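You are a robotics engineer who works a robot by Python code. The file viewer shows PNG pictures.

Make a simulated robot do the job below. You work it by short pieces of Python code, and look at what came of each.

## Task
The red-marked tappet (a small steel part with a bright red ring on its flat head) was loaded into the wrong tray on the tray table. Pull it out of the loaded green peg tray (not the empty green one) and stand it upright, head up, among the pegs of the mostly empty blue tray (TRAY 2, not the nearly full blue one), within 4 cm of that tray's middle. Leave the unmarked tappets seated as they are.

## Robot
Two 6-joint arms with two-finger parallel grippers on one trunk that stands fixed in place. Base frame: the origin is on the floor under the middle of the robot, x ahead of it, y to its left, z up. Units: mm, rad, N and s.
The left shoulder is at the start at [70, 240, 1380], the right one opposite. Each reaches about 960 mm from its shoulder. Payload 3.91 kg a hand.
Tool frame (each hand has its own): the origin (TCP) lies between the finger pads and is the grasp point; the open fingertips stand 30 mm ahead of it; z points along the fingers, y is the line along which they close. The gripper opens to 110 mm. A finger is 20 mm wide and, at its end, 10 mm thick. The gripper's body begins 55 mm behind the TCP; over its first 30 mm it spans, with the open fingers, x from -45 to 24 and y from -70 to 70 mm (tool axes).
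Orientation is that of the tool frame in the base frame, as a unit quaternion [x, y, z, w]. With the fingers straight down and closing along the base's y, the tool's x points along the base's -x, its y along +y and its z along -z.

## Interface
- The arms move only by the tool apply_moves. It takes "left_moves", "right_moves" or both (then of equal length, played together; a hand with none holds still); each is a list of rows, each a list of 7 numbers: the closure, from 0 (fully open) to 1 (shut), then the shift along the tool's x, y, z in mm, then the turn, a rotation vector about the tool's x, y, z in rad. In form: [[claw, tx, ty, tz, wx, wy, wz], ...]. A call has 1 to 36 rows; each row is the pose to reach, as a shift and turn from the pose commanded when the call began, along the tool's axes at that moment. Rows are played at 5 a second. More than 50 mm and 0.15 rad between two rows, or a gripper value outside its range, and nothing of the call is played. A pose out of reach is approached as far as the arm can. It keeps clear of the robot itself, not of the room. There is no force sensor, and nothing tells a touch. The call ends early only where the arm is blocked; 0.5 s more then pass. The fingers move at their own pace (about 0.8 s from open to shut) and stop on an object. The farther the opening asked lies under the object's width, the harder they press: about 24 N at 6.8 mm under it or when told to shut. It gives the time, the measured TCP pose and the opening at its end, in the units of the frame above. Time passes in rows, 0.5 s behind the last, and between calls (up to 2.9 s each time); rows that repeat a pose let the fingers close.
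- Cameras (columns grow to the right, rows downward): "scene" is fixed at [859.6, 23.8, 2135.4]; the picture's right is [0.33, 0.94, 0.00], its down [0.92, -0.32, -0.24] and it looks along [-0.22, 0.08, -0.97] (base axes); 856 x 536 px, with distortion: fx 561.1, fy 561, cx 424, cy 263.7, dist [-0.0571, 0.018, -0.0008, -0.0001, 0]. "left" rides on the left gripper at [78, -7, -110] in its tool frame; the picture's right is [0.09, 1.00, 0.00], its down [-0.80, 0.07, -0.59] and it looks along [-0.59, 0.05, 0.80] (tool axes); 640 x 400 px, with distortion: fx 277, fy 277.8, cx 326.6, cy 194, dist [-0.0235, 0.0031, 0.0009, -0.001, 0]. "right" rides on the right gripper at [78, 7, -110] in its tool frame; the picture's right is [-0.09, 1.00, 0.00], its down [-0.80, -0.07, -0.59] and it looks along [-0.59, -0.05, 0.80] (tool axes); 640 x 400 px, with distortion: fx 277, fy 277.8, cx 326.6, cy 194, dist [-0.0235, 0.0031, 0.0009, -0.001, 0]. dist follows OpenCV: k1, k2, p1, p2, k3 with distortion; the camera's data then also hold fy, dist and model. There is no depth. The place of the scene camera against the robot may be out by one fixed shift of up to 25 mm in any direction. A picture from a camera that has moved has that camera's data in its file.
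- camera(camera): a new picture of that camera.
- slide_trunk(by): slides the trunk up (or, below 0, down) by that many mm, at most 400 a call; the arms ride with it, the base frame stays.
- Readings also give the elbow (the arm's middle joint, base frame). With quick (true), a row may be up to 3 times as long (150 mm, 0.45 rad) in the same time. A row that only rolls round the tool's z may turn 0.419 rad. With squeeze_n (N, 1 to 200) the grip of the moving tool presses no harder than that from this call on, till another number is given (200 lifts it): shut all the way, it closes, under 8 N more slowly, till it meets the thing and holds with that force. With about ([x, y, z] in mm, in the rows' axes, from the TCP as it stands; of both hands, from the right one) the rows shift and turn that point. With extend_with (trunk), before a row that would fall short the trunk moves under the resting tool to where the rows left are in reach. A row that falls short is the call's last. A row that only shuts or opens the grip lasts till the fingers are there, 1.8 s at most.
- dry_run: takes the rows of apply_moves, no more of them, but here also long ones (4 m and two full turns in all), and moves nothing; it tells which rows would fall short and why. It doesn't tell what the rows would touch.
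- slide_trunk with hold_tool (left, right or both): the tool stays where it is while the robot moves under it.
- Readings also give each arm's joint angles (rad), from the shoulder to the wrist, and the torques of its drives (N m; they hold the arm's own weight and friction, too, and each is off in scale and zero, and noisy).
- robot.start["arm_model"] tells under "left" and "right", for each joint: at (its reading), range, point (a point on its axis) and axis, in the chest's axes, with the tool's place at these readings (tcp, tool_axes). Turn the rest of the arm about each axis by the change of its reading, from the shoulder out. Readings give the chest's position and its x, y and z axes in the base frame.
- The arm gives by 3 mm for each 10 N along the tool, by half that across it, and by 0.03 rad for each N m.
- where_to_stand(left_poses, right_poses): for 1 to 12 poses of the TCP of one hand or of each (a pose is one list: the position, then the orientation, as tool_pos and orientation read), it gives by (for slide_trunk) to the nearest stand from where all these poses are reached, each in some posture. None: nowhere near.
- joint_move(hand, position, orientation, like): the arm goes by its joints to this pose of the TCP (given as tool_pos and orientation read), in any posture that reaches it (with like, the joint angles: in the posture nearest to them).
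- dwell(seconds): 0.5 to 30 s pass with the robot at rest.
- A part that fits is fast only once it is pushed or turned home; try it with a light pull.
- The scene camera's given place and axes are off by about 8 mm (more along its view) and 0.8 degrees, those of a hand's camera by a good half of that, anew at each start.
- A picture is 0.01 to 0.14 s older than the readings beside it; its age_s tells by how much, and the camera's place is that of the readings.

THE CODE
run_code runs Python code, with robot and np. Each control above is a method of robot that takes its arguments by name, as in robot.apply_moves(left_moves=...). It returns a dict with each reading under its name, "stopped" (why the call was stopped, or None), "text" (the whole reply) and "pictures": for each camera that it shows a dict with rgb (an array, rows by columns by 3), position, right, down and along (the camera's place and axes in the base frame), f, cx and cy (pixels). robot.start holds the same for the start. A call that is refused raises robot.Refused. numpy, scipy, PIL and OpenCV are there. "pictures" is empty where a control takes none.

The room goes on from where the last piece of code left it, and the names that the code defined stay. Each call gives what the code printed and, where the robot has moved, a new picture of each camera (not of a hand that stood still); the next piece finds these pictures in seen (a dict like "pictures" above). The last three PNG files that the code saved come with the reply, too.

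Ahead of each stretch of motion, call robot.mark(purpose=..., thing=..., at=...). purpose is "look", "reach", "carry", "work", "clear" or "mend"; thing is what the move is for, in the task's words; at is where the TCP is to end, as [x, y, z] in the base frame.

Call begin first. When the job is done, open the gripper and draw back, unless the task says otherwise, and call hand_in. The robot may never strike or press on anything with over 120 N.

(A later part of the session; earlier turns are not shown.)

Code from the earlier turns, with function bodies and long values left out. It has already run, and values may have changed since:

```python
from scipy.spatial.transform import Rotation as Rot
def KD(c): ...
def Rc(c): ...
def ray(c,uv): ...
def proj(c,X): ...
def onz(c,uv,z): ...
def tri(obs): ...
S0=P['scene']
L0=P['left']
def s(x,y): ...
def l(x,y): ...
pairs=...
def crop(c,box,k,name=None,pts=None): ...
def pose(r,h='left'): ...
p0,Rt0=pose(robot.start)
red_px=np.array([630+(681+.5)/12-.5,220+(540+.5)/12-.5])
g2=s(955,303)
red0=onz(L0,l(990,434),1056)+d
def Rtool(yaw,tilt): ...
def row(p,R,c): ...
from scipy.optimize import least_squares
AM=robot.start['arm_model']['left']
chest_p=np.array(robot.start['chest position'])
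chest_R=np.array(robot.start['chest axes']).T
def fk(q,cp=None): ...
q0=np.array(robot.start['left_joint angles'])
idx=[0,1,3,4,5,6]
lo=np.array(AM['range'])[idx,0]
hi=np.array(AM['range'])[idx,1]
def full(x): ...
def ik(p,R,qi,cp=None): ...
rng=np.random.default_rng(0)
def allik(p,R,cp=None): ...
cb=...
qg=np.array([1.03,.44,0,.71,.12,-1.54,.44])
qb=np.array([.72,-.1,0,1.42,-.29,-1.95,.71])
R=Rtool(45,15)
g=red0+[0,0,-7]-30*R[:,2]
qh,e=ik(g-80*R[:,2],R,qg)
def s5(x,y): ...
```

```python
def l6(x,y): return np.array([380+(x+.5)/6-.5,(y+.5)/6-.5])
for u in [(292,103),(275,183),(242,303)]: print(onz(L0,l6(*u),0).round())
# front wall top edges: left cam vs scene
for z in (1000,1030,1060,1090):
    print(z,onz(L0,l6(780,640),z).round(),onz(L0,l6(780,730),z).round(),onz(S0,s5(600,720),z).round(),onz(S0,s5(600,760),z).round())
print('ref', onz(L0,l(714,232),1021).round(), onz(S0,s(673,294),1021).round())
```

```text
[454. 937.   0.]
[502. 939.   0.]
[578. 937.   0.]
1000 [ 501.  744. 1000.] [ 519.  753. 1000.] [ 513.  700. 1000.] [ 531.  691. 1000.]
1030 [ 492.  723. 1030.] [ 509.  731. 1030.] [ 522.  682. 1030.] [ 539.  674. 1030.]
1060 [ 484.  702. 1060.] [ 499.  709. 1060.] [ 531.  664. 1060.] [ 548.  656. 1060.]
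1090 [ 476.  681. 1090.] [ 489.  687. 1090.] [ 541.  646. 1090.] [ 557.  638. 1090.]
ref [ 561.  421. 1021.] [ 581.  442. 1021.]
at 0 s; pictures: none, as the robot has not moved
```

```python
Rg=Rtool(45,14)
red1=red0+[4,4,0]
g=red1+[0,0,-7]-30*Rg[:,2]
hov=g-100*Rg[:,2]
qh,e=ik(hov,Rg,qg,chest_p+[0,0,40]);print(hov,qh.round(2),e)
robot.mark(purpose='reach',thing='red-marked tappet',at=[float(x) for x in hov])
r=robot.slide_trunk(by=40);print(r['text'])
try:
    r=robot.joint_move(hand='left',position=[float(x) for x in hov],orientation=[float(x) for x in Rot.from_matrix(Rg).as_quat()],like=[float(x) for x in qh]);print(r['text'])
    r1=r
except robot.Refused as ex: print('refused',ex)
```

```text
[ 754.02471523  559.3225369  1175.13844442] [ 1.03  0.45  0.    0.87  0.13 -1.72  0.45] 3.3032680232252443e-13
t: 1.2
left_tool_pos: [491.0, 521.1, 1258.3]
left_orientation: [-0.001, 1.0, 0.001, -0.001]
left_gripper_width: 110.2
left_joint angles: [-0.394, 2.162, 0.0, 1.833, 2.051, -1.042, 0.253]
left_joint torques: [19.69, 15.35, 0.3, -5.34, -0.01, 0.0, -0.13]
left_elbow: [174.7, 581.1, 1622.1]
right_tool_pos: [449.9, -378.3, 1333.3]
right_orientation: [0.0, 1.0, 0.0, -0.001]
right_gripper_width: 110.0
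right_joint angles: [-0.253, 2.531, 0.0, 2.114, 2.353, -0.895, 0.387]
right_joint torques: [11.96, 9.94, 0.08, -4.26, 0.03, -0.14, 0.06]
right_elbow: [171.6, -471.6, 1738.8]
trunk travel left (down, up): [-915.0, 25.0]
chest position: [4.2, 0.9, 1418.2]
chest axes: [[1.0, 0.0, -0.0031], [0.0, 1.0, -0.0006], [0.0031, 0.0006, 1.0]]
t: 6.3
left_tool_pos: [754.1, 560.9, 1174.6]
left_orientation: [-0.382, 0.916, 0.046, 0.111]
left_gripper_width: 110.2
left_joint angles: [1.019, 0.459, 0.0, 0.902, 0.141, -1.738, 0.457]
left_joint torques: [34.75, 6.42, 0.17, 11.73, -0.01, 0.36, -0.09]
left_elbow: [395.1, 424.1, 1242.0]
right_tool_pos: [450.5, -377.4, 1334.2]
right_orientation: [0.0, 1.0, 0.0, -0.001]
right_gripper_width: 110.0
right_joint angles: [-0.25, 2.529, 0.0, 2.117, 2.349, -0.895, 0.391]
right_joint torques: [11.15, 11.14, 0.07, -4.25, 0.14, -0.09, 0.04]
right_elbow: [169.5, -474.9, 1736.7]
trunk travel left (down, up): [-915.0, 25.0]
chest position: [4.5, -0.9, 1419.6]
chest axes: [[1.0, -0.0001, -0.0033], [0.0001, 1.0, -0.0001], [0.0033, 0.0001, 1.0]]
at 6 s; pictures: scene, right, left
```

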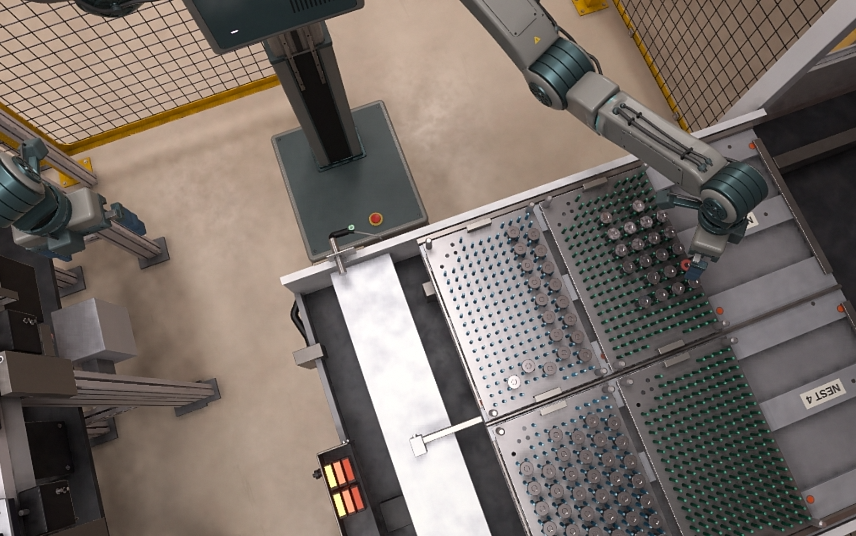

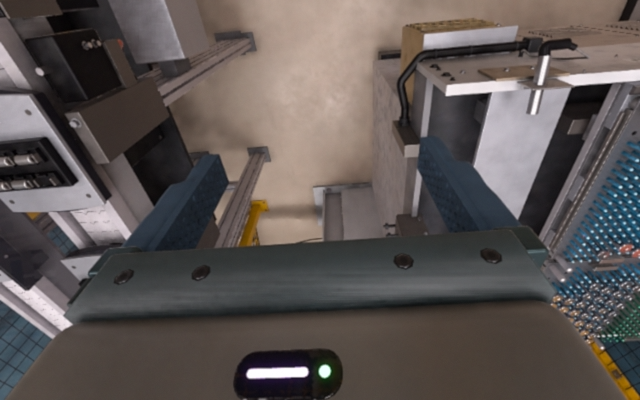

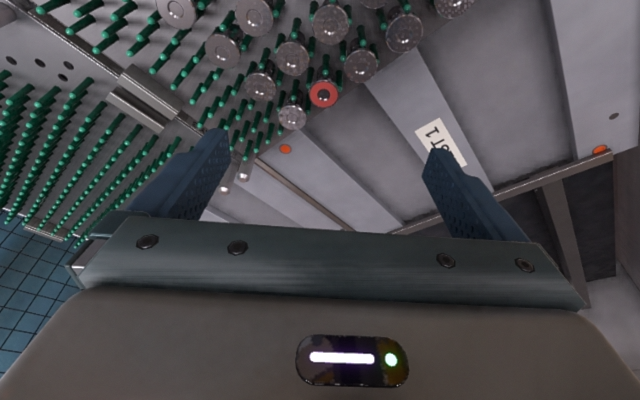

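```python
L1=seen['left'];S1=seen['scene']
print({a:b for a,b in L1.items() if a!='rgb'})
crop(L1,(200,0,440,170),7,'a.png')
crop(L1,(0,0,260,210),6,'b.png')
for c,r in ((L0,robot.start),(L1,r1)):
    p,R=pose(r); print(R.T@(c['position']-p), (R.T@Rc(c)).T.round(4))
```

```text
{'position': array([ 686.9,  483. , 1261.1]), 'right': array([-0.7678,  0.6404, -0.0225]), 'down': array([0.3961, 0.502 , 0.7689]), 'along': array([ 0.5037,  0.5814, -0.639 ]), 'f': 277.0, 'cx': 326.6, 'cy': 194.0, 'fy': 277.8, 'dist': array([-0.0235,  0.0031,  0.0009, -0.001 ,  0.    ]), 'model': 'radial', 'age_s': 0.021}
[  79.21262277   -6.12277475 -109.41262277] [[ 0.089   0.996   0.0014]
 [-0.8012  0.0724 -0.594 ]
 [-0.5917  0.0518  0.8045]]
[  79.02963948   -7.12570539 -108.48981706] [[ 0.0881  0.9961  0.001 ]
 [-0.8005  0.0714 -0.5951]
 [-0.5928  0.0517  0.8037]]
at 6 s; pictures: a.png, b.png
```

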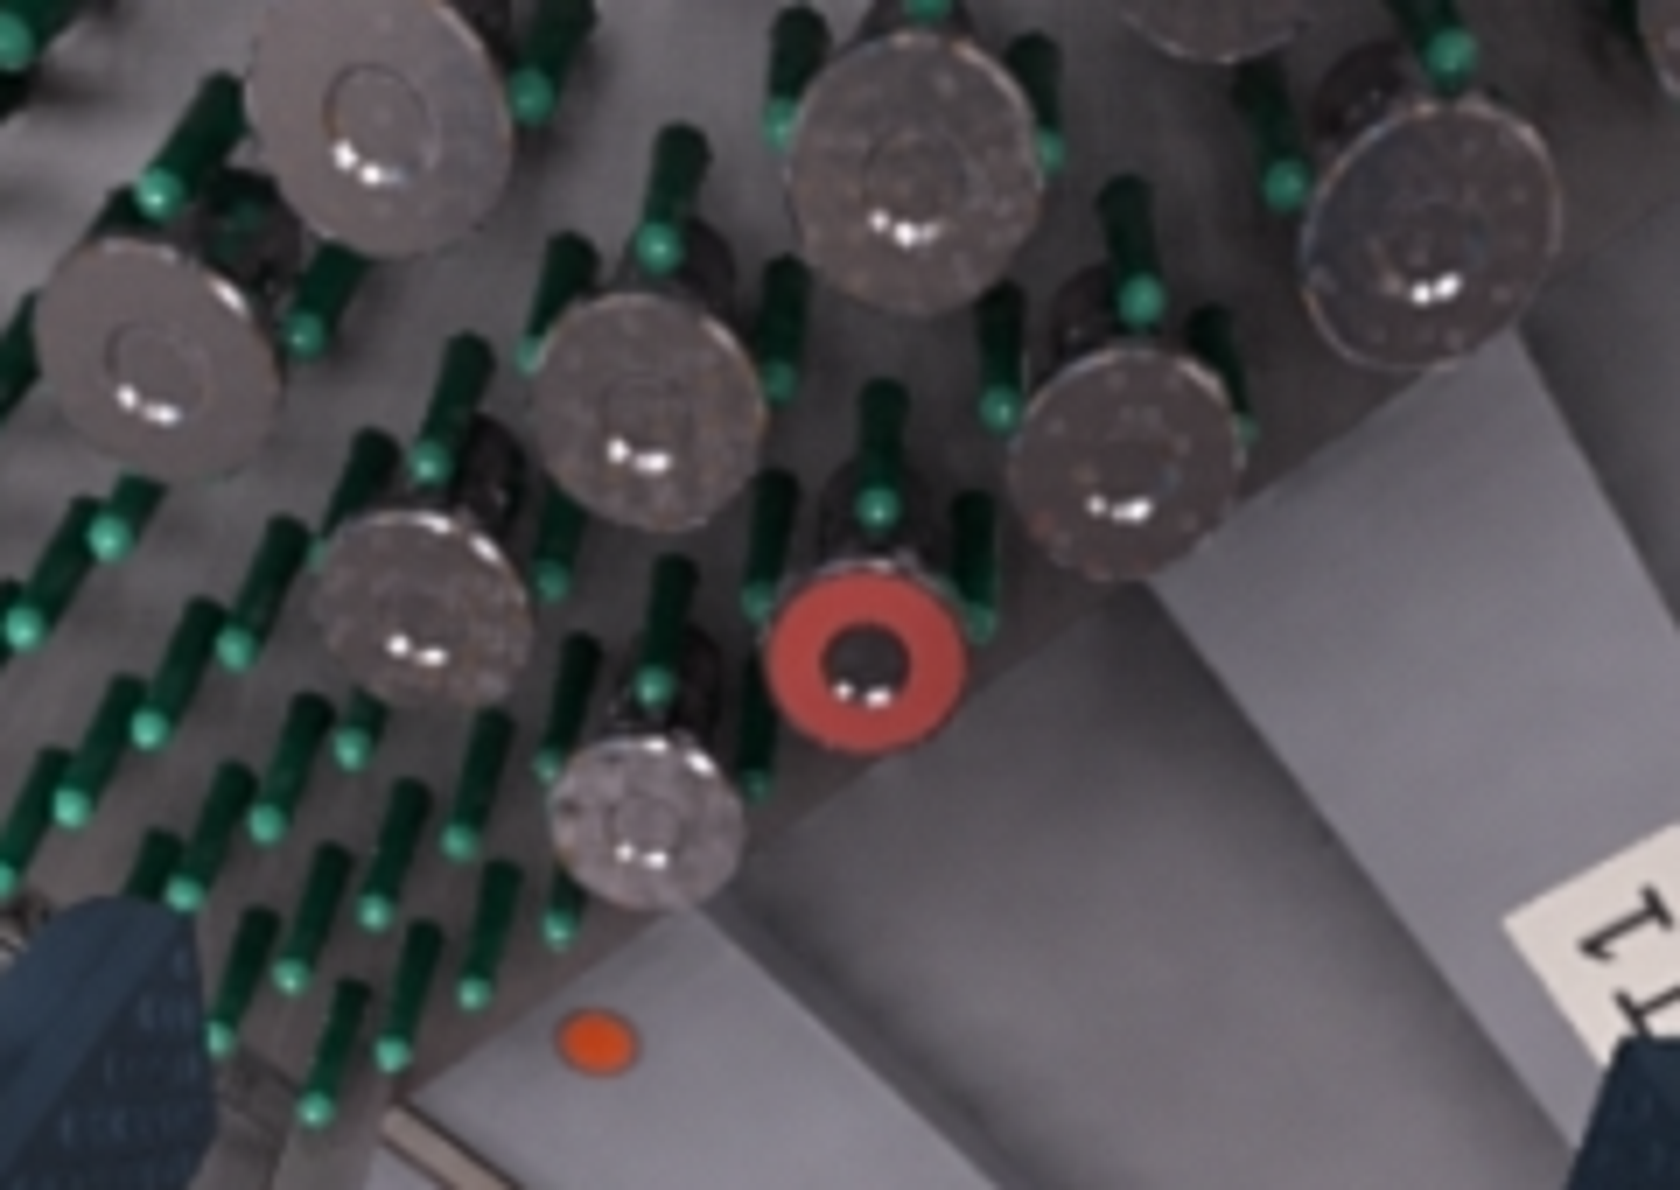

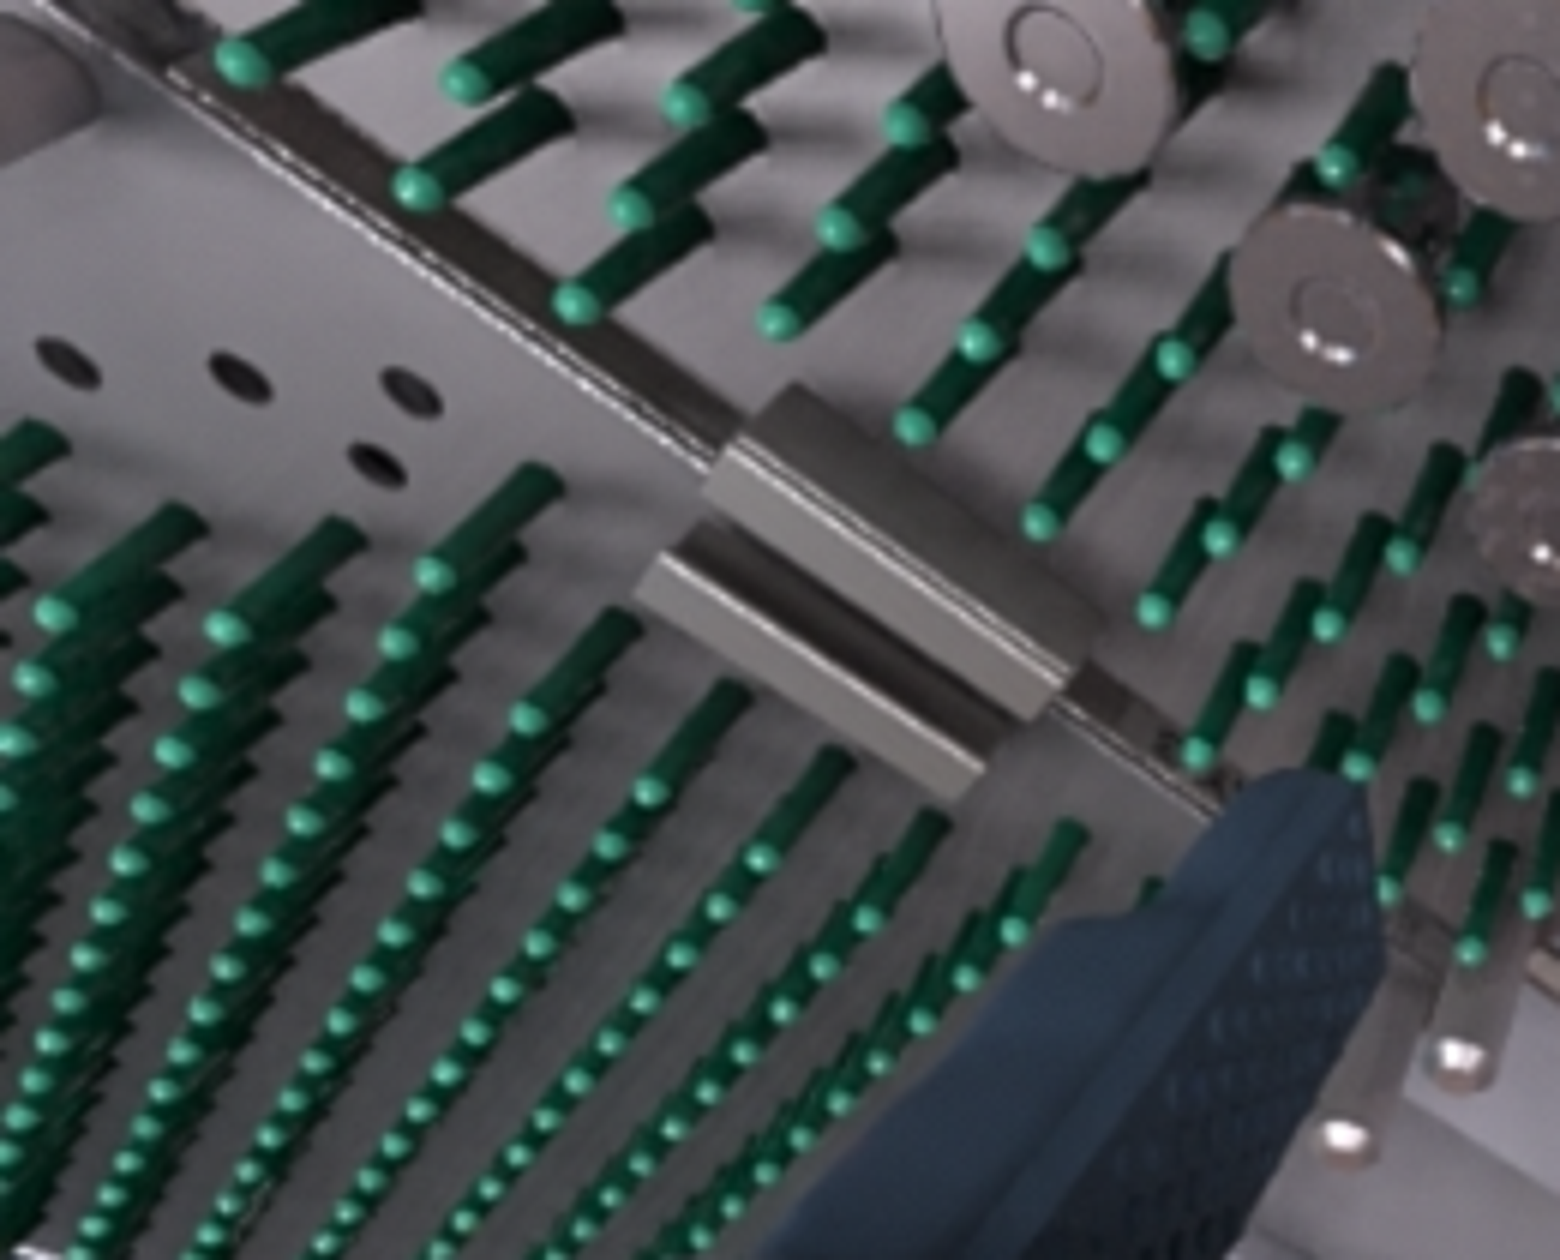

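```python
def cp_(box,k): return lambda x,y: np.array([box[0]+(x+.5)/k-.5,box[1]+(y+.5)/k-.5])
a0=cp_((170,110),5);a1=cp_((200,0),7);b1=cp_((0,0),6);c0=cp_((630,220),12)
views={'L0':L0,'L1':L1,'S0':S0}
tp={'L0':pose(robot.start),'L1':pose(r1)}
obs=[] # view, kind, id, uv, sigma
for (i,j),u in {(0,2):(392,193),(0,7):(789,229),(0,8):(866,236),(0,9):(944,242),(0,10):(1021,247),(1,2):(396,263),(1,3):(474,270),(1,4):(553,279),(1,5):(630,286),(1,6):(706,292),(1,7):(780,298),(1,8):(856,304),(1,9):(932,310),(1,10):(1008,317),(2,1):(326,324),(2,2):(402,331),(2,5):(626,351),(2,6):(701,357),(2,10):(994,379),(3,0):(258,381),(3,5):(624,411),(3,10):(980,437),(4,5):(622,467),(4,10):(968,492),(5,10):(957,543)}.items(): obs.append(('L0','gp',(i,j),a0(*u),.5))
for (i,j),u in {(11,9):(878,507),(12,9):(760,598),(11,10):(980,622),(13,9):(654,686),(13,10):(757,785),(14,9):(549,764),(15,10):(559,925),(15,9):(459,840),(16,10):(472,993),(17,10):(392,1053),(18,10):(315,1110),(16,9):(374,912),(17,9):(290,975),(9,9):(1141,298),(10,9):(999,408),(7,9):(1451,50),(8,9):(1286,183),(11,7):(659,245),(13,7):(430,460),(13,5):(158,192),(11,5):(531,95),(13,6):(304,335),(15,8):(353,746),(16,8):(267,822),(15,7):(235,648),(16,7):(148,729),(17,7):(71,806)}.items(): obs.append(('L1','gp',(i,j),a1(*u),.5))
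for (i,j),u in {(18,0):(243,62),(18,1):(418,188),(18,2):(577,301),(17,1):(466,80),(17,2):(633,206),(17,3):(780,320),(17,4):(915,425),(17,5):(1041,521),(17,6):(1154,610),(18,7):(1197,751)}.items(): obs.append(('L1','gp',(i,j),b1(*u),.5))
for (i,j),u in {(0,2):(717,263),(0,10):(973,175),(1,10):(988,206),(3,0):(661,395),(18,10):(1261,761),(18,7):(1161,797)}.items(): obs.append(('S0','gp',(i,j),s(*u),.5))
for (i,j),u in {(15,10):(873,888),(15,9):(772,929),(16,10):(923,993),(11,9):(574,524),(15,4):(276,1120)}.items(): obs.append(('S0','gp',(i,j),c0(*u),.5))
H={'L0':{(3,3):a0(508,455),(3,7):a0(800,475)},
'L1':{(11,9):a1(866,661),(9,9):a1(1127,465),(7,9):a1(1432,233),(13,9):a1(647,823),(11,7):a1(648,411),(9,7):a1(916,173),(13,7):a1(422,609),(13,5):a1(158,358),(11,5):a1(378,118)},
'S0':{(11,9):c0(681,540),(9,9):c0(582,342),(13,9):c0(774,742),(11,7):c0(485,612),(9,7):c0(387,414),(13,7):c0(581,820),(11,5):c0(283,692),(13,5):c0(382,896),(3,3):s(825,350),(3,7):s(955,303)}}
for v in H:
    for k,u in H[v].items(): obs.append((v,'gh',k,u,.6))
free={'or1':[('L0',l6(1110,1017)),('L1',np.array([599.5,149.5])),('S0',s(1408,64))],'or2':[('L1',a1(597,1043)),('S0',c0(1077,1088))],
'hole':[('L0',l6(951,941)),('S0',s(1318,67)),('L1',np.array([614,115.5]))]}
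for k in ('b1','b2','b3','postB','postG','postG2','h1','h2','hb1','hb2'): free[k]=[('S0',pairs[k][0]),('L0',pairs[k][1])]
fing=[((10,-1),a0(287,100),110.2),((-10,-1),a0(303,258),110.2),((10,1),a0(1308,191),110.2),((-10,1),a0(1260,330),110.2)]
Tc=np.array([78,-7,-110.]);RC=Rt0.T@Rc(L0)
RC=Rot.from_matrix([tp[v][1].T@Rc(views[v]) for v in ('L0','L1')]).mean().as_matrix()
def build():
    x0={'he':np.zeros(6),'sc':np.zeros(6),'g':np.array([570,412,0,18.,18.,1045,1056,0,0])}
    for v in tp: x0['n'+v]=np.zeros(6)
    for k in free: x0[k]=tri([(views[v],u) for v,u in free[k]])[0]
    return x0
def toolpose(v,X):
    # two noisy readings (tool, camera) of the same pose
    p,R=tp[v]; R2=Rc(views[v])@RC.T; Rm=Rot.from_matrix([R,R2]).mean().as_matrix()
    p2=views[v]['position']-Rm@Tc; n=X['n'+v]
    return (p+p2)/2+n[:3], Rot.from_rotvec(n[3:]).as_matrix()@Rm
def mkcam(c,p,R):
    d=dict(c);d['position']=p;d['right'],d['down'],d['along']=R.T;return d
def handcam(c,p,R,X): return mkcam(c,p+R@(Tc+X['he'][:3]),R@Rot.from_rotvec(X['he'][3:]).as_matrix()@RC)
def cam(v,X):
    c=views[v]
    if v[0]=='S': return mkcam(c,c['position']+X['sc'][:3],Rot.from_rotvec(X['sc'][3:]).as_matrix()@Rc(c))
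    return handcam(c,*toolpose(v,X),X)
def gridpt(G,i,j,z):
    v=np.array([i*G[3],j*G[4],z-G[5]]); return np.array([G[0],G[1],G[5]])+Rot.from_rotvec([G[7],G[8],G[2]]).apply(v)
def pt(kind,k,X):
    G=X[kind[0]]
    return gridpt(G,k[0],k[1],G[5]) if kind[1]=='p' else gridpt(G,k[0]+.5,k[1]+.5,G[6])
def solve(x0,usef=1.,extra=None,verbose=True):
    keys=list(x0);sz=np.cumsum([0]+[len(x0[k]) for k in keys])
    un=lambda x:{k:x[sz[i]:sz[i+1]] for i,k in enumerate(keys)}
    def f(x,det=False):
        X=un(x);C={v:cam(v,X) for v in views};res=[];D=[]
        for v in views:
            o=[a for a in obs if a[0]==v]
            if not o: continue
            e=proj(C[v],np.array([pt(a[1],a[2],X) for a in o]))-np.array([a[3] for a in o])
            res.append((e/np.array([a[4] for a in o])[:,None]).ravel());D+=[(a[:3],ee) for a,ee in zip(o,e)]
        for k in free:
            for v,u in free[k]: e=proj(C[v],X[k])-u;res.append(e/.6);D.append(((v,k),e))
        hc=handcam(L0,np.zeros(3),np.eye(3),X)
        for (fx,sg),u,w in fing: e=proj(hc,[fx,sg*w/2,30])-u;res.append(e*usef/.7);D.append((('fing',fx,sg,w),e))
        res+=[X['he']/[4,4,4,.008,.008,.008],X['sc']/[16,16,16,.014,.014,.014],X['g'][7:]/.004]
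        if 'b' in X: res.append(X['b'][7:]/.004)
        for v in tp: res.append(X['n'+v]/[.6,.6,.6,.0015,.0015,.0015])
        if extra: res+=extra(X,C)
        return D if det else np.concatenate(res)
    r=least_squares(f,np.concatenate([x0[k] for k in keys]),loss='soft_l1',f_scale=2,x_scale='jac')
    X=un(r.x);sd=un(np.sqrt(np.diag(np.linalg.pinv(r.jac.T@r.jac))))
    if verbose:
        print('cost',r.cost,len(r.fun))
        for k in keys:
            if k in('he','sc','g','b') or k[0]=='n': print(k,X[k].round(4),'sd',sd[k].round(4))
        for a,e in f(r.x,True):
            if np.abs(e).max()>1.2 or a[0]=='fing': print(a,e.round(1))
    return X
np.set_printoptions(suppress=True,linewidth=200)
Xa=solve(build(),0.);print('red',pt('gh',(11,9),Xa))
X=solve(build(),1.);print('red',pt('gh',(11,9),X))
for k in free: print(k,X[k].round(1))
```

```text
cost 237.6893993672314 278
he [-2.8079 -3.1005  0.6884  0.      0.0091 -0.003 ] sd [2.8031 3.1558 3.9131 0.0036 0.0036 0.0057]
sc [ -3.965  -10.9961 -10.7103  -0.0153   0.0196  -0.0162] sd [7.3242 8.8937 8.915  0.0049 0.0056 0.0059]
g [ 563.6111  398.7509   -0.0032   18.162    18.1116 1043.343  1053.8737   -0.0002   -0.0011] sd [3.0198 4.0558 0.0058 0.1815 0.1819 5.3135 5.2377 0.0033 0.0028]
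nL0 [-0.108   0.0178 -0.3883 -0.0004  0.0004 -0.    ] sd [0.5994 0.591  0.5777 0.0014 0.0015 0.0013]
nL1 [ 0.1136 -0.0032  0.405   0.0004  0.0002  0.0003] sd [0.5995 0.5909 0.5816 0.0014 0.0014 0.0014]
('L1', 'gp', (11, 5)) [-20.4 -24.1]
('S0', 'gp', (3, 0)) [ 8.9 -3.1]
('fing', 10, -1, 110.2) [5.3 3.6]
('fing', -10, -1, 110.2) [5.7 4.3]
('fing', 10, 1, 110.2) [0.7 2.5]
('fing', -10, 1, 110.2) [0.  4.6]
red [ 773.01598825  570.1384312  1054.08146395]
cost 244.93463969396717 278
he [-5.8001 -1.7232  2.8001 -0.0016  0.0078 -0.007 ] sd [0.5693 0.6138 0.6144 0.0033 0.0034 0.0029]
sc [ -2.5923  -5.3128 -18.5599  -0.0137   0.0186  -0.012 ] sd [6.3682 5.0692 4.6248 0.0048 0.0053 0.0034]
g [ 566.3778  402.227     0.0011   18.0375   17.9876 1043.3375 1053.8025    0.0011   -0.0016] sd [0.89   0.8298 0.003  0.0672 0.0703 1.3223 1.3033 0.0032 0.0026]
nL0 [-0.1189  0.2323 -0.3575 -0.0004  0.0005  0.0002] sd [0.5974 0.5722 0.5649 0.0014 0.0015 0.0013]
nL1 [ 0.1226 -0.2245  0.3833  0.0002  0.0002  0.0003] sd [0.5969 0.5716 0.569  0.0014 0.0014 0.0014]
('L1', 'gp', (11, 5)) [-20.4 -24.1]
('S0', 'gp', (3, 0)) [ 8.9 -3.1]
('fing', 10, -1, 110.2) [-0.1 -1. ]
('fing', -10, -1, 110.2) [0.7 0.7]
('fing', 10, 1, 110.2) [ 0.2 -0.9]
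('fing', -10, 1, 110.2) [-0.9  2. ]
red [ 773.60123015  573.32933904 1054.30956544]
or1 [577.5 861.2 999.7]
or2 [ 878.5  622.8 1000.8]
hole [562.3 812.4 999.6]
b1 [ 593.5  279.6 1054.3]
b2 [ 610.4  315.2 1054.2]
b3 [ 629.2  279.6 1053.8]
postB [ 554.2  334.8 1059.8]
postG [ 554.5  372.9 1058.2]
postG2 [ 552.6  592.1 1057.2]
h1 [ 566.1  420.  1016.6]
h2 [ 583.7  419.9 1017.1]
hb1 [ 566.3  162.5 1016.5]
hb2 [ 584.3  162.5 1016.9]
at 6 s; pictures: none, as the robot has not moved
```

```python
obs=[o for o in obs if o[:3]!=('S0','gp',(3,0))]
obs=[(o[0],o[1],(12,6),o[3],o[4]) if o[:3]==('L1','gp',(11,5)) else o for o in obs]
FW=9.3
fing=[((np.sign(a[0])*FW,a[1]),u,w) for a,u,w in fing]
X=solve(X);print('red',pt('gh',(11,9),X))
from scipy.ndimage import map_coordinates
def rededge(c,uv,rmax):
    im=c['rgb'].astype(float);rd=im[...,0]-(im[...,1]+im[...,2])/2
    out=[];inn=[]
    for a in np.linspace(0,2*np.pi,72,endpoint=False):
        rr=np.arange(0,rmax,.1);d=np.array([np.cos(a),np.sin(a)])
        v=map_coordinates(rd,[uv[1]+rr*d[1],uv[0]+rr*d[0]],order=1)
        m=np.percentile(v,85);k=np.where(v>m/2)[0]
        out.append(uv+rr[k[-1]]*d);inn.append(uv+rr[k[0]]*d)
    return np.array(out),np.array(inn)
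def circ(Q):
    f=lambda x:np.hypot(Q[:,0]-x[0],Q[:,1]-x[1])-x[2]
    r=least_squares(f,[*Q[:,:2].mean(0),10],loss='soft_l1',f_scale=.3);return r.x,np.std(r.fun)
eo,ei=rededge(L1,a1(866,661),20)
for e in (eo,ei): print(circ(onz(cam('L1',X),e,1054.2)))
def ring(c,r,n=40): a=np.linspace(0,2*np.pi,n,endpoint=False);return np.array(c)+r*np.c_[np.cos(a),np.sin(a),0*a]
pts=[]
for k in H['L1']: pts.append(ring(pt('gh',k,X),12.5))
pts.append(ring(pt('gh',(13,5),X)-[0,0,37],8));pts.append(ring(pt('gh',(9,9),X)-[0,0,37],8));pts.append(ring(pt('gh',(11,9),X)-[0,0,37],8));pts.append(ring(pt('gh',(7,9),X)-[0,0,37],8))
for k in [(15,10),(15,9),(16,9),(11,9),(9,9)]: pts+= [ring(pt('gp',k,X),2.5,10),ring(pt('gp',k,X)-[0,0,26.3],2.5,10)]
Lb=dict(L1);Lb['rgb']=(255*(L1['rgb']/255.)**.65).astype(np.uint8)
crop(Lb,(200,0,440,170),7,'a.png',proj(cam('L1',X),np.vstack(pts)))
```

```text
cost 158.7697434071799 276
he [-6.1549 -1.7148  2.908  -0.002   0.0087 -0.0064] sd [0.5444 0.6085 0.5721 0.0032 0.0034 0.0027]
sc [ -3.956   -8.1257 -20.0566  -0.0111   0.0173  -0.0118] sd [6.3413 5.012  4.5681 0.0047 0.0052 0.0033]
g [ 566.3611  402.4063    0.0007   18.0287   17.9743 1043.3693 1053.896     0.0013   -0.0011] sd [0.8521 0.8051 0.0028 0.0664 0.0695 1.2813 1.2601 0.0031 0.0026]
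nL0 [-0.0956  0.2824 -0.2737 -0.0003  0.0003  0.0005] sd [0.596  0.5703 0.5525 0.0014 0.0015 0.0013]
nL1 [ 0.1012 -0.2705  0.2997  0.0001  0.0001  0.0002] sd [0.5955 0.5691 0.5557 0.0014 0.0014 0.0014]
('L1', 'gp', (12, 6)) [-17.1  17.5]
('fing', np.float64(9.3), -1, 110.2) [-0.1  0.1]
('fing', np.float64(-9.3), -1, 110.2) [ 0.4 -0.5]
('fing', np.float64(9.3), 1, 110.2) [-0.  -0.1]
('fing', np.float64(-9.3), 1, 110.2) [-0.3  0.7]
red [ 773.55485798  573.2992218  1054.3532438 ]
(array([774.3464821 , 574.24057915,  11.34023226]), np.float64(0.0597819630660654))
(array([774.35367276, 574.20640766,   5.00867851]), np.float64(0.0647105475032931))
at 6 s; pictures: a.png
```

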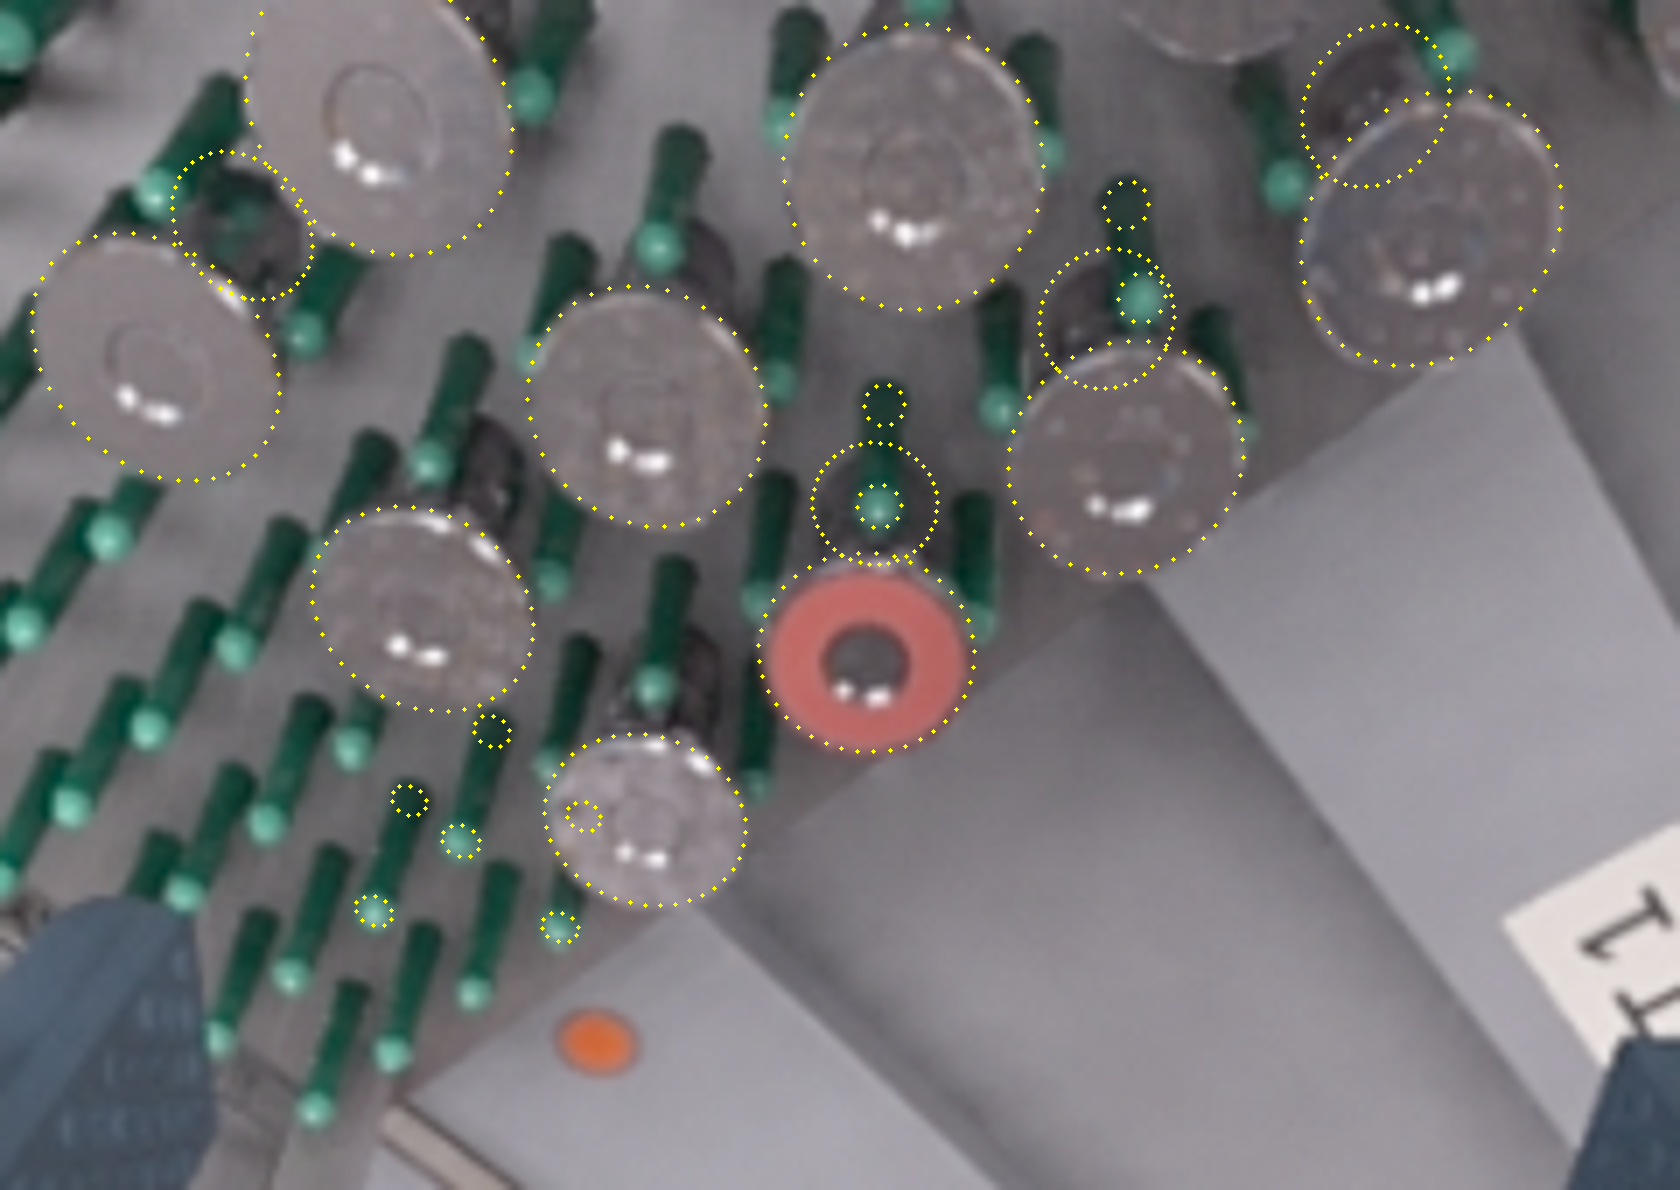

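```python
obs=[o for o in obs if o[:3]!=('L1','gp',(12,6))]
cmd={'p':hov.copy(),'R':Rg.copy(),'c':0.}
def play(poses,**kw):
    rows=[row(p,R,c) for p,R,c in poses]
    r=robot.apply_moves(left_moves=rows,**kw)
    cmd.update(p=np.array(poses[-1][0]),R=poses[-1][1],c=poses[-1][2])
    print({k:r[k] for k in ('t','stopped','left_tool_pos','left_orientation','left_gripper_width','left_joint angles','left_joint torques','chest position')}); print('cmd',cmd['p'].round(1))
    return r
sm=lambda a:(1-np.cos(np.pi*a))/2
def line(p,R,c,n,start=None):
    p0_,R0_,c0_=start or (cmd['p'],cmd['R'],cmd['c'])
    w=Rot.from_matrix(R@R0_.T).as_rotvec()
    return [(p0_+(p-p0_)*sm(k/n),Rot.from_rotvec(w*sm(k/n)).as_matrix()@R0_,c) for k in range(1,n+1)]
uh=np.array([1,1,0])/2**.5
red=np.array([773.8,573.6,1054.5])
tip=np.r_[red[:2],1048.3]+uh*1.0
grasp=tip-30*Rg[:,2]; pre=grasp-22*Rg[:,2]
print(grasp,pre)
robot.mark(purpose='reach',thing='red-marked tappet',at=[float(x) for x in grasp])
CO=1-33/110
r2=play(line(pre,Rg,CO,7))
```

```text
[ 769.37516839  569.17516839 1077.40887179] [ 765.61174691  565.41174691 1098.75537777]
{'t': 8.1, 'stopped': None, 'left_tool_pos': [765.3, 567.0, 1097.1], 'left_orientation': [-0.38, 0.917, 0.05, 0.111], 'left_gripper_width': 32.8, 'left_joint angles': [0.995, 0.436, 0.0, 0.731, 0.124, -1.545, 0.45], 'left_joint torques': [36.31, 6.09, 0.29, 11.48, -0.13, 0.56, -0.12], 'chest position': [4.4, -0.8, 1419.6]}
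cmd [ 765.6  565.4 1098.8]
at 8 s; pictures: scene, left
```

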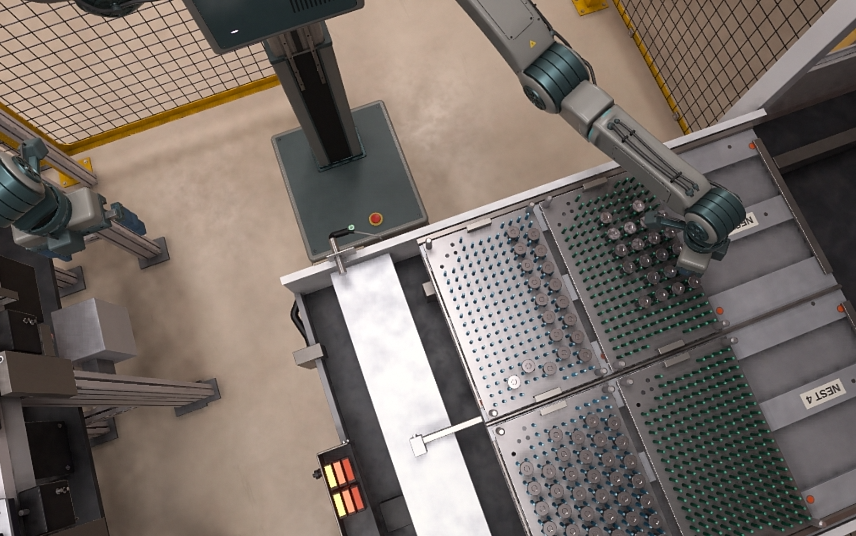

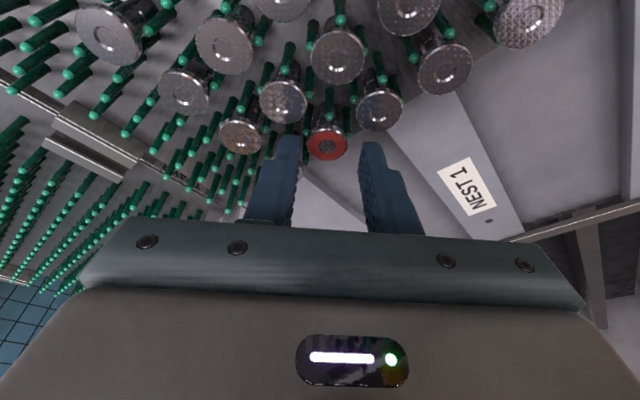

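```python
L2=seen['left'];views['L2']=L2;tp['L2']=pose(r2);X['nL2']=np.zeros(6)
def gam(c,g=.65): d=dict(c);d['rgb']=(255*(c['rgb']/255.)**g).astype(np.uint8);return d
print(toolpose('L2',X)[0],toolpose('L1',X)[0])
crop(gam(L2),(210,60,420,220),8,'a.png')
pts=[pt('gp',(i,j),X) for i in range(5,19) for j in range(11)]+[pt('gh',k,X) for k in H['L1']]
crop(gam(L2),(0,0,560,230),3,'b.png',proj(cam('L2',X),np.array(pts)))
```

```text
[ 764.75337275  566.62852734 1097.3019995 ] [ 754.03340455  560.36776272 1174.06156828]
at 8 s; pictures: a.png, b.png
```

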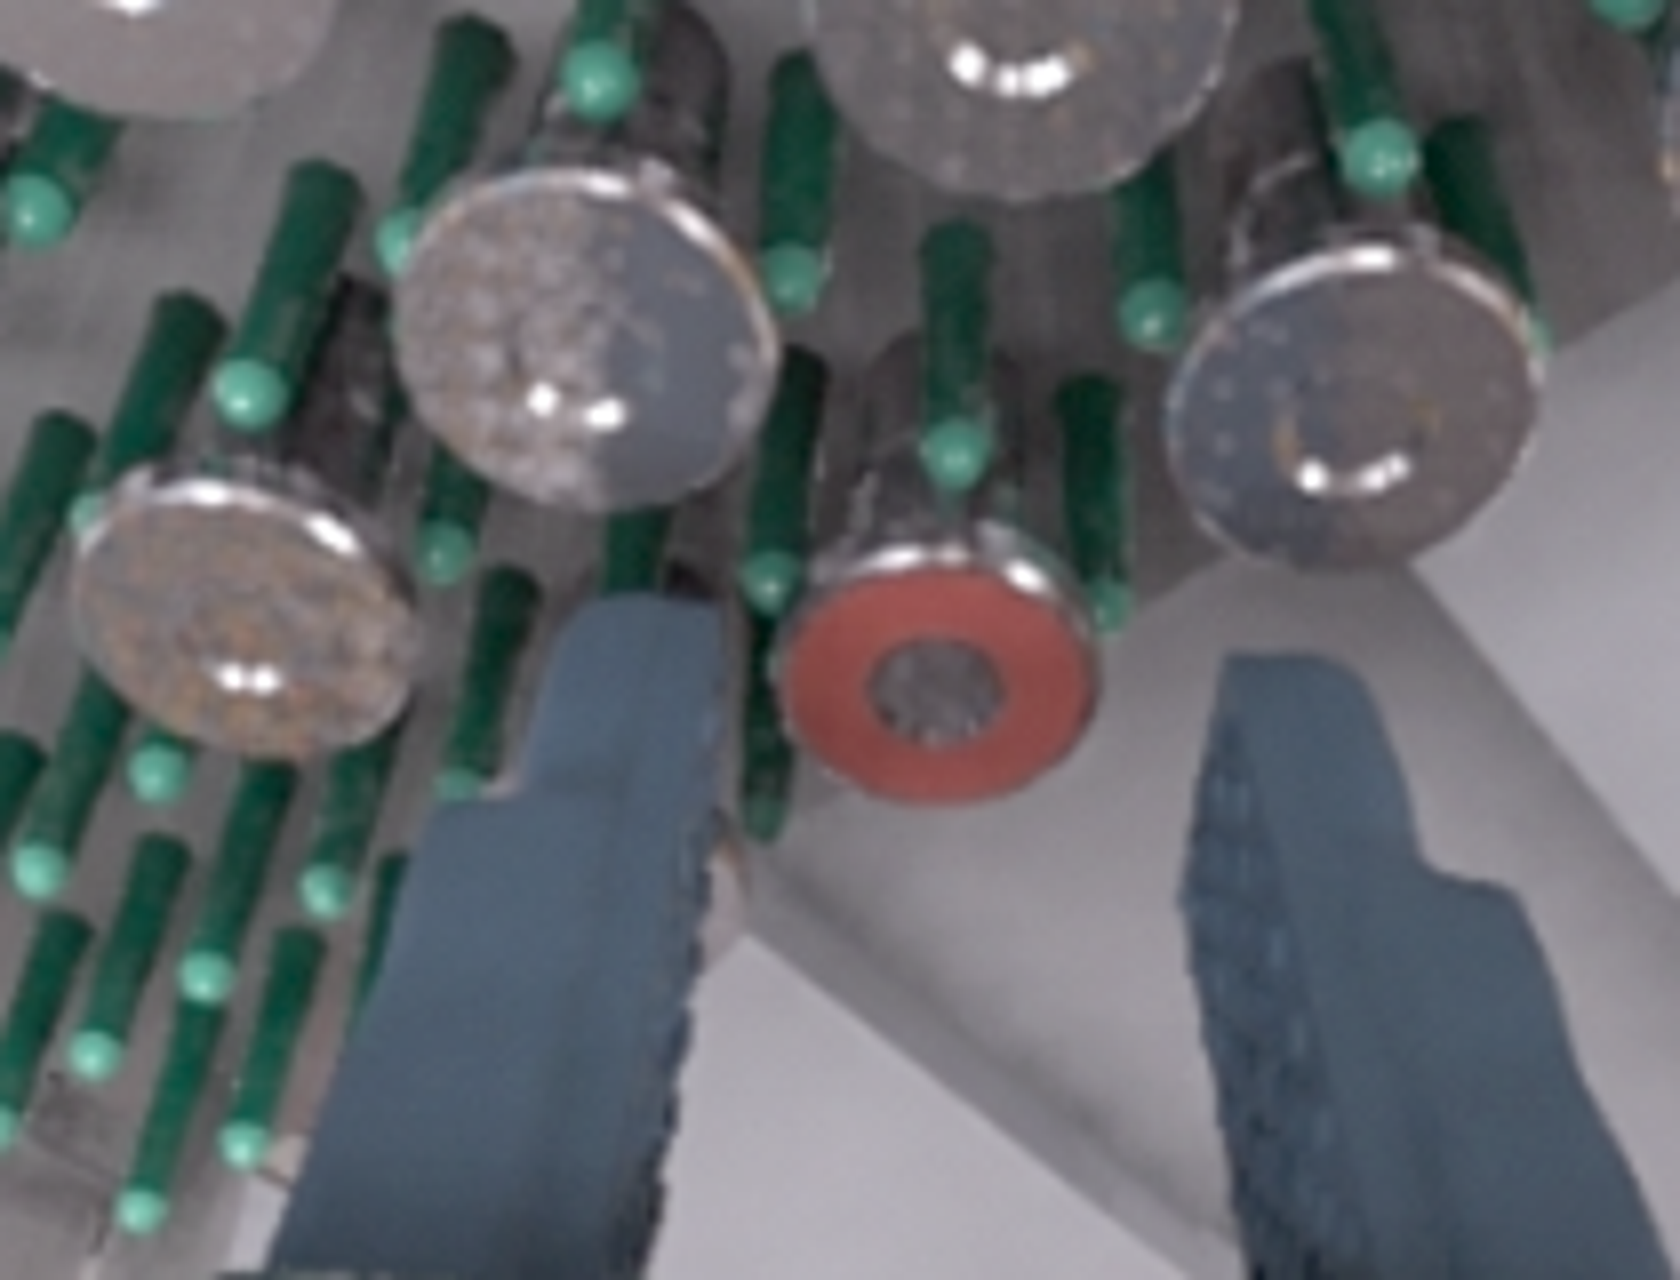

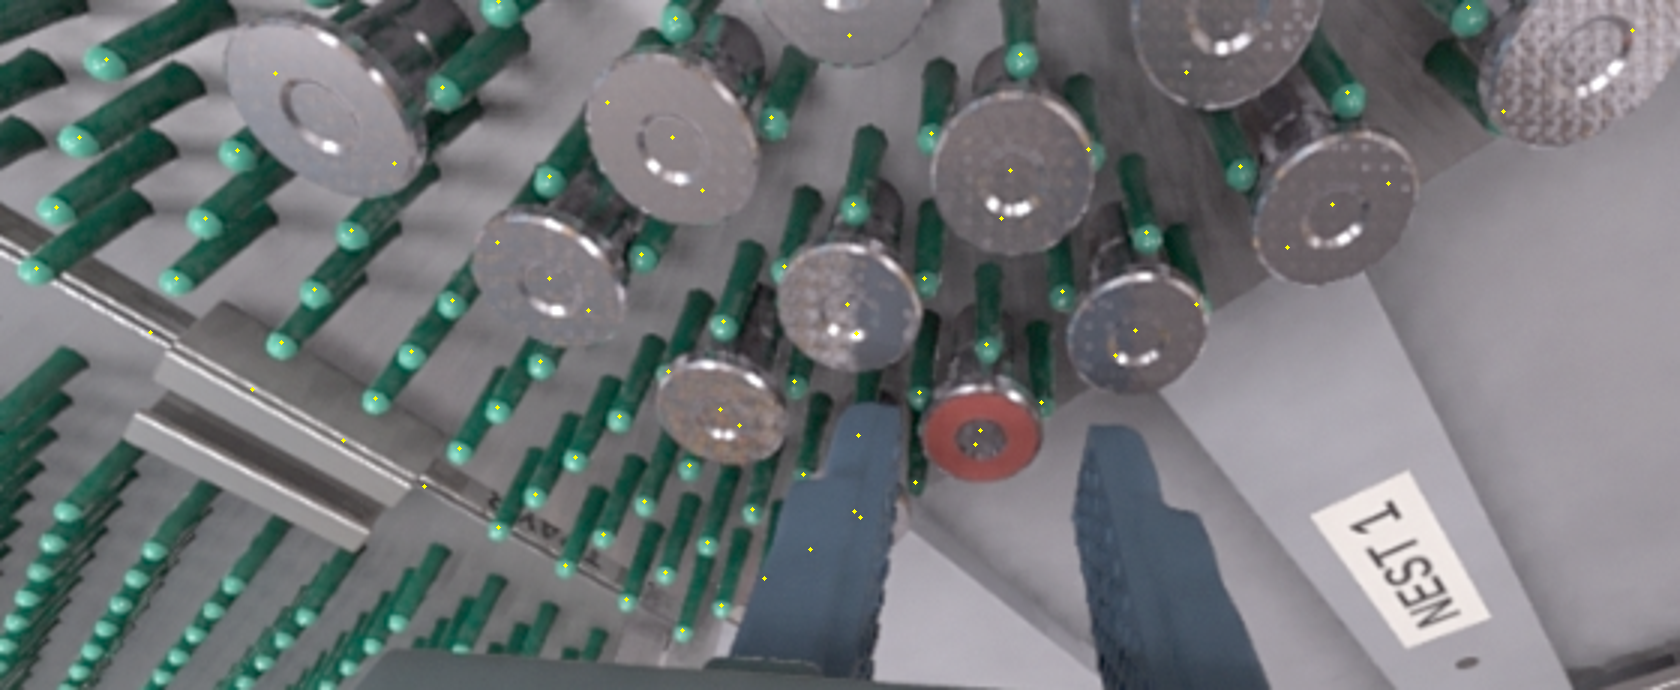

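```python
a2=cp_((210,60),8);b2=cp_((0,0),3)
def match(v,kind,uvs,sig=.5,ii=range(19)):
    ks=[(i,j) for i in ii for j in range(11)];pp=proj(cam(v,X),np.array([pt(kind,k,X) for k in ks]))
    for u in uvs:
        d=np.linalg.norm(pp-u,axis=1);m=d.argmin()
        if d[m]<4: obs.append((v,kind,ks[m],u,sig))
        else: print('no match',u,d[m])
match('L2','gp',[a2(*u) for u in [(601,76),(37,210),(250,392),(795,276),(957,452),(1151,314),(1380,157),(444,552),(772,580),(156,770),(39,870),(324,886),(208,977),(94,1054),(245,1142),(141,1210)]]+[b2(*u) for u in [(105,63),(78,140),(55,211),(35,271),(176,281),(205,221),(237,155),(352,235),(315,293),(281,346),(444,92),(452,303),(411,355),(375,402),(549,180),(459,451),(497,411),(676,23),(772,121),(1021,59),(1348,99),(1241,173),(1468,18),(626,602),(566,568)]])
# red ring centre in both close views
def redc(v,uv,rmax,z=1055.5):
    c=cam(v,X);eo,ei=rededge(views[v],uv,rmax);(x,y,r),sd=circ(onz(c,eo,z));print(v,x,y,r,sd,circ(onz(c,ei,z))[0]);return proj(c,[x,y,z])
free['red']=[('L1',redc('L1',a1(866,661),20)),('L2',redc('L2',a2(938,690),26)),('S0',red_px)];X['red']=np.array([773.6,573.4,1055.5])
fing=fing[:4]+[((FW,-1),a2(721,601),32.8),((FW,1),a2(1225,656),32.8),((-FW,1),a2(1178,893),32.8)]
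X=solve(X);print('cell',pt('gh',(11,9),X),'red',X['red'],'peg',pt('gp',(11,9),X))
p,R=toolpose('L2',X);print('tool',p,'cmd',cmd['p'],'rot err',Rot.from_matrix(R@Rg.T).as_rotvec())
print('red in tool',R.T@(X['red']-p))
hc=handcam(L0,np.zeros(3),np.eye(3),X)
pts=[ring(X['red'],11.3),ring(X['red']-[0,0,1.3],12.5)]+[ring(pt('gh',k,X)*[1,1,0]+[0,0,X['red'][2]-1.3],12.5) for k in [(9,9),(11,7),(13,7)]]
pts=proj(cam('L2',X),np.vstack(pts))
fp=proj(hc,[[sx*10,sy*y,z] for sx in (-1,1) for sy in (-1,1) for y in (16.4,26.4) for z in (30,25,20,15,10)])
crop(gam(L2),(210,60,420,220),8,'a.png',np.vstack([pts,fp]))
```

```text
L1 773.8355179287153 573.6887284951764 11.268904123454451 0.05940594227622781 [773.84266559 573.65476751   4.97717105]
L2 774.2483532366746 574.6104791339204 11.228708860340456 0.0884059611610425 [774.26606035 574.58553633   5.14609708]
cost 44.60388632982021 374
he [-6.1869 -2.0934  3.26   -0.0034  0.0074 -0.008 ] sd [0.4242 0.4831 0.5297 0.0028 0.0025 0.0024]
sc [ -3.4765  -9.3909 -21.5004  -0.0091   0.0168  -0.0106] sd [6.0736 4.8356 4.1578 0.0046 0.005  0.003 ]
g [ 567.0476  402.7003    0.0016   18.0149   17.9844 1043.1163 1053.5612    0.0022   -0.002 ] sd [0.7037 0.6741 0.0025 0.0546 0.0553 0.9612 0.9856 0.0029 0.0023]
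nL0 [ 0.0097  0.3251 -0.1944 -0.0002  0.0002  0.0003] sd [0.581  0.5707 0.5345 0.0014 0.0015 0.0013]
nL1 [ 0.1251 -0.0408  0.6233  0.     -0.0002 -0.0009] sd [0.4303 0.4242 0.463  0.0013 0.0014 0.0012]
nL2 [-0.13   -0.2667 -0.3501  0.      0.0003  0.0013] sd [0.4545 0.455  0.4872 0.0013 0.0014 0.0012]
('fing', np.float64(9.3), -1, 110.2) [-0.2 -0.2]
('fing', np.float64(-9.3), -1, 110.2) [ 0.3 -0.6]
('fing', np.float64(9.3), 1, 110.2) [ 0.3 -0.1]
('fing', np.float64(-9.3), 1, 110.2) [-0.1  0.7]
('fing', 9.3, -1, 32.8) [1.1 1.1]
('fing', 9.3, 1, 32.8) [-0.9 -0.3]
('fing', -9.3, 1, 32.8) [-0.5 -0.3]
cell [ 773.92298757  573.86035929 1054.35194229] red [ 774.07987635  574.1968852  1055.4525077 ] peg [ 764.95060757  564.87711693 1043.86930338]
tool [ 764.62335488  566.36182948 1096.95187157] cmd [ 765.61174691  565.41174691 1098.75537777] rot err [0.00555289 0.00577278 0.00259453]
red in tool [-1.83014229 -1.51057437 43.21319061]
at 8 s; pictures: a.png
```

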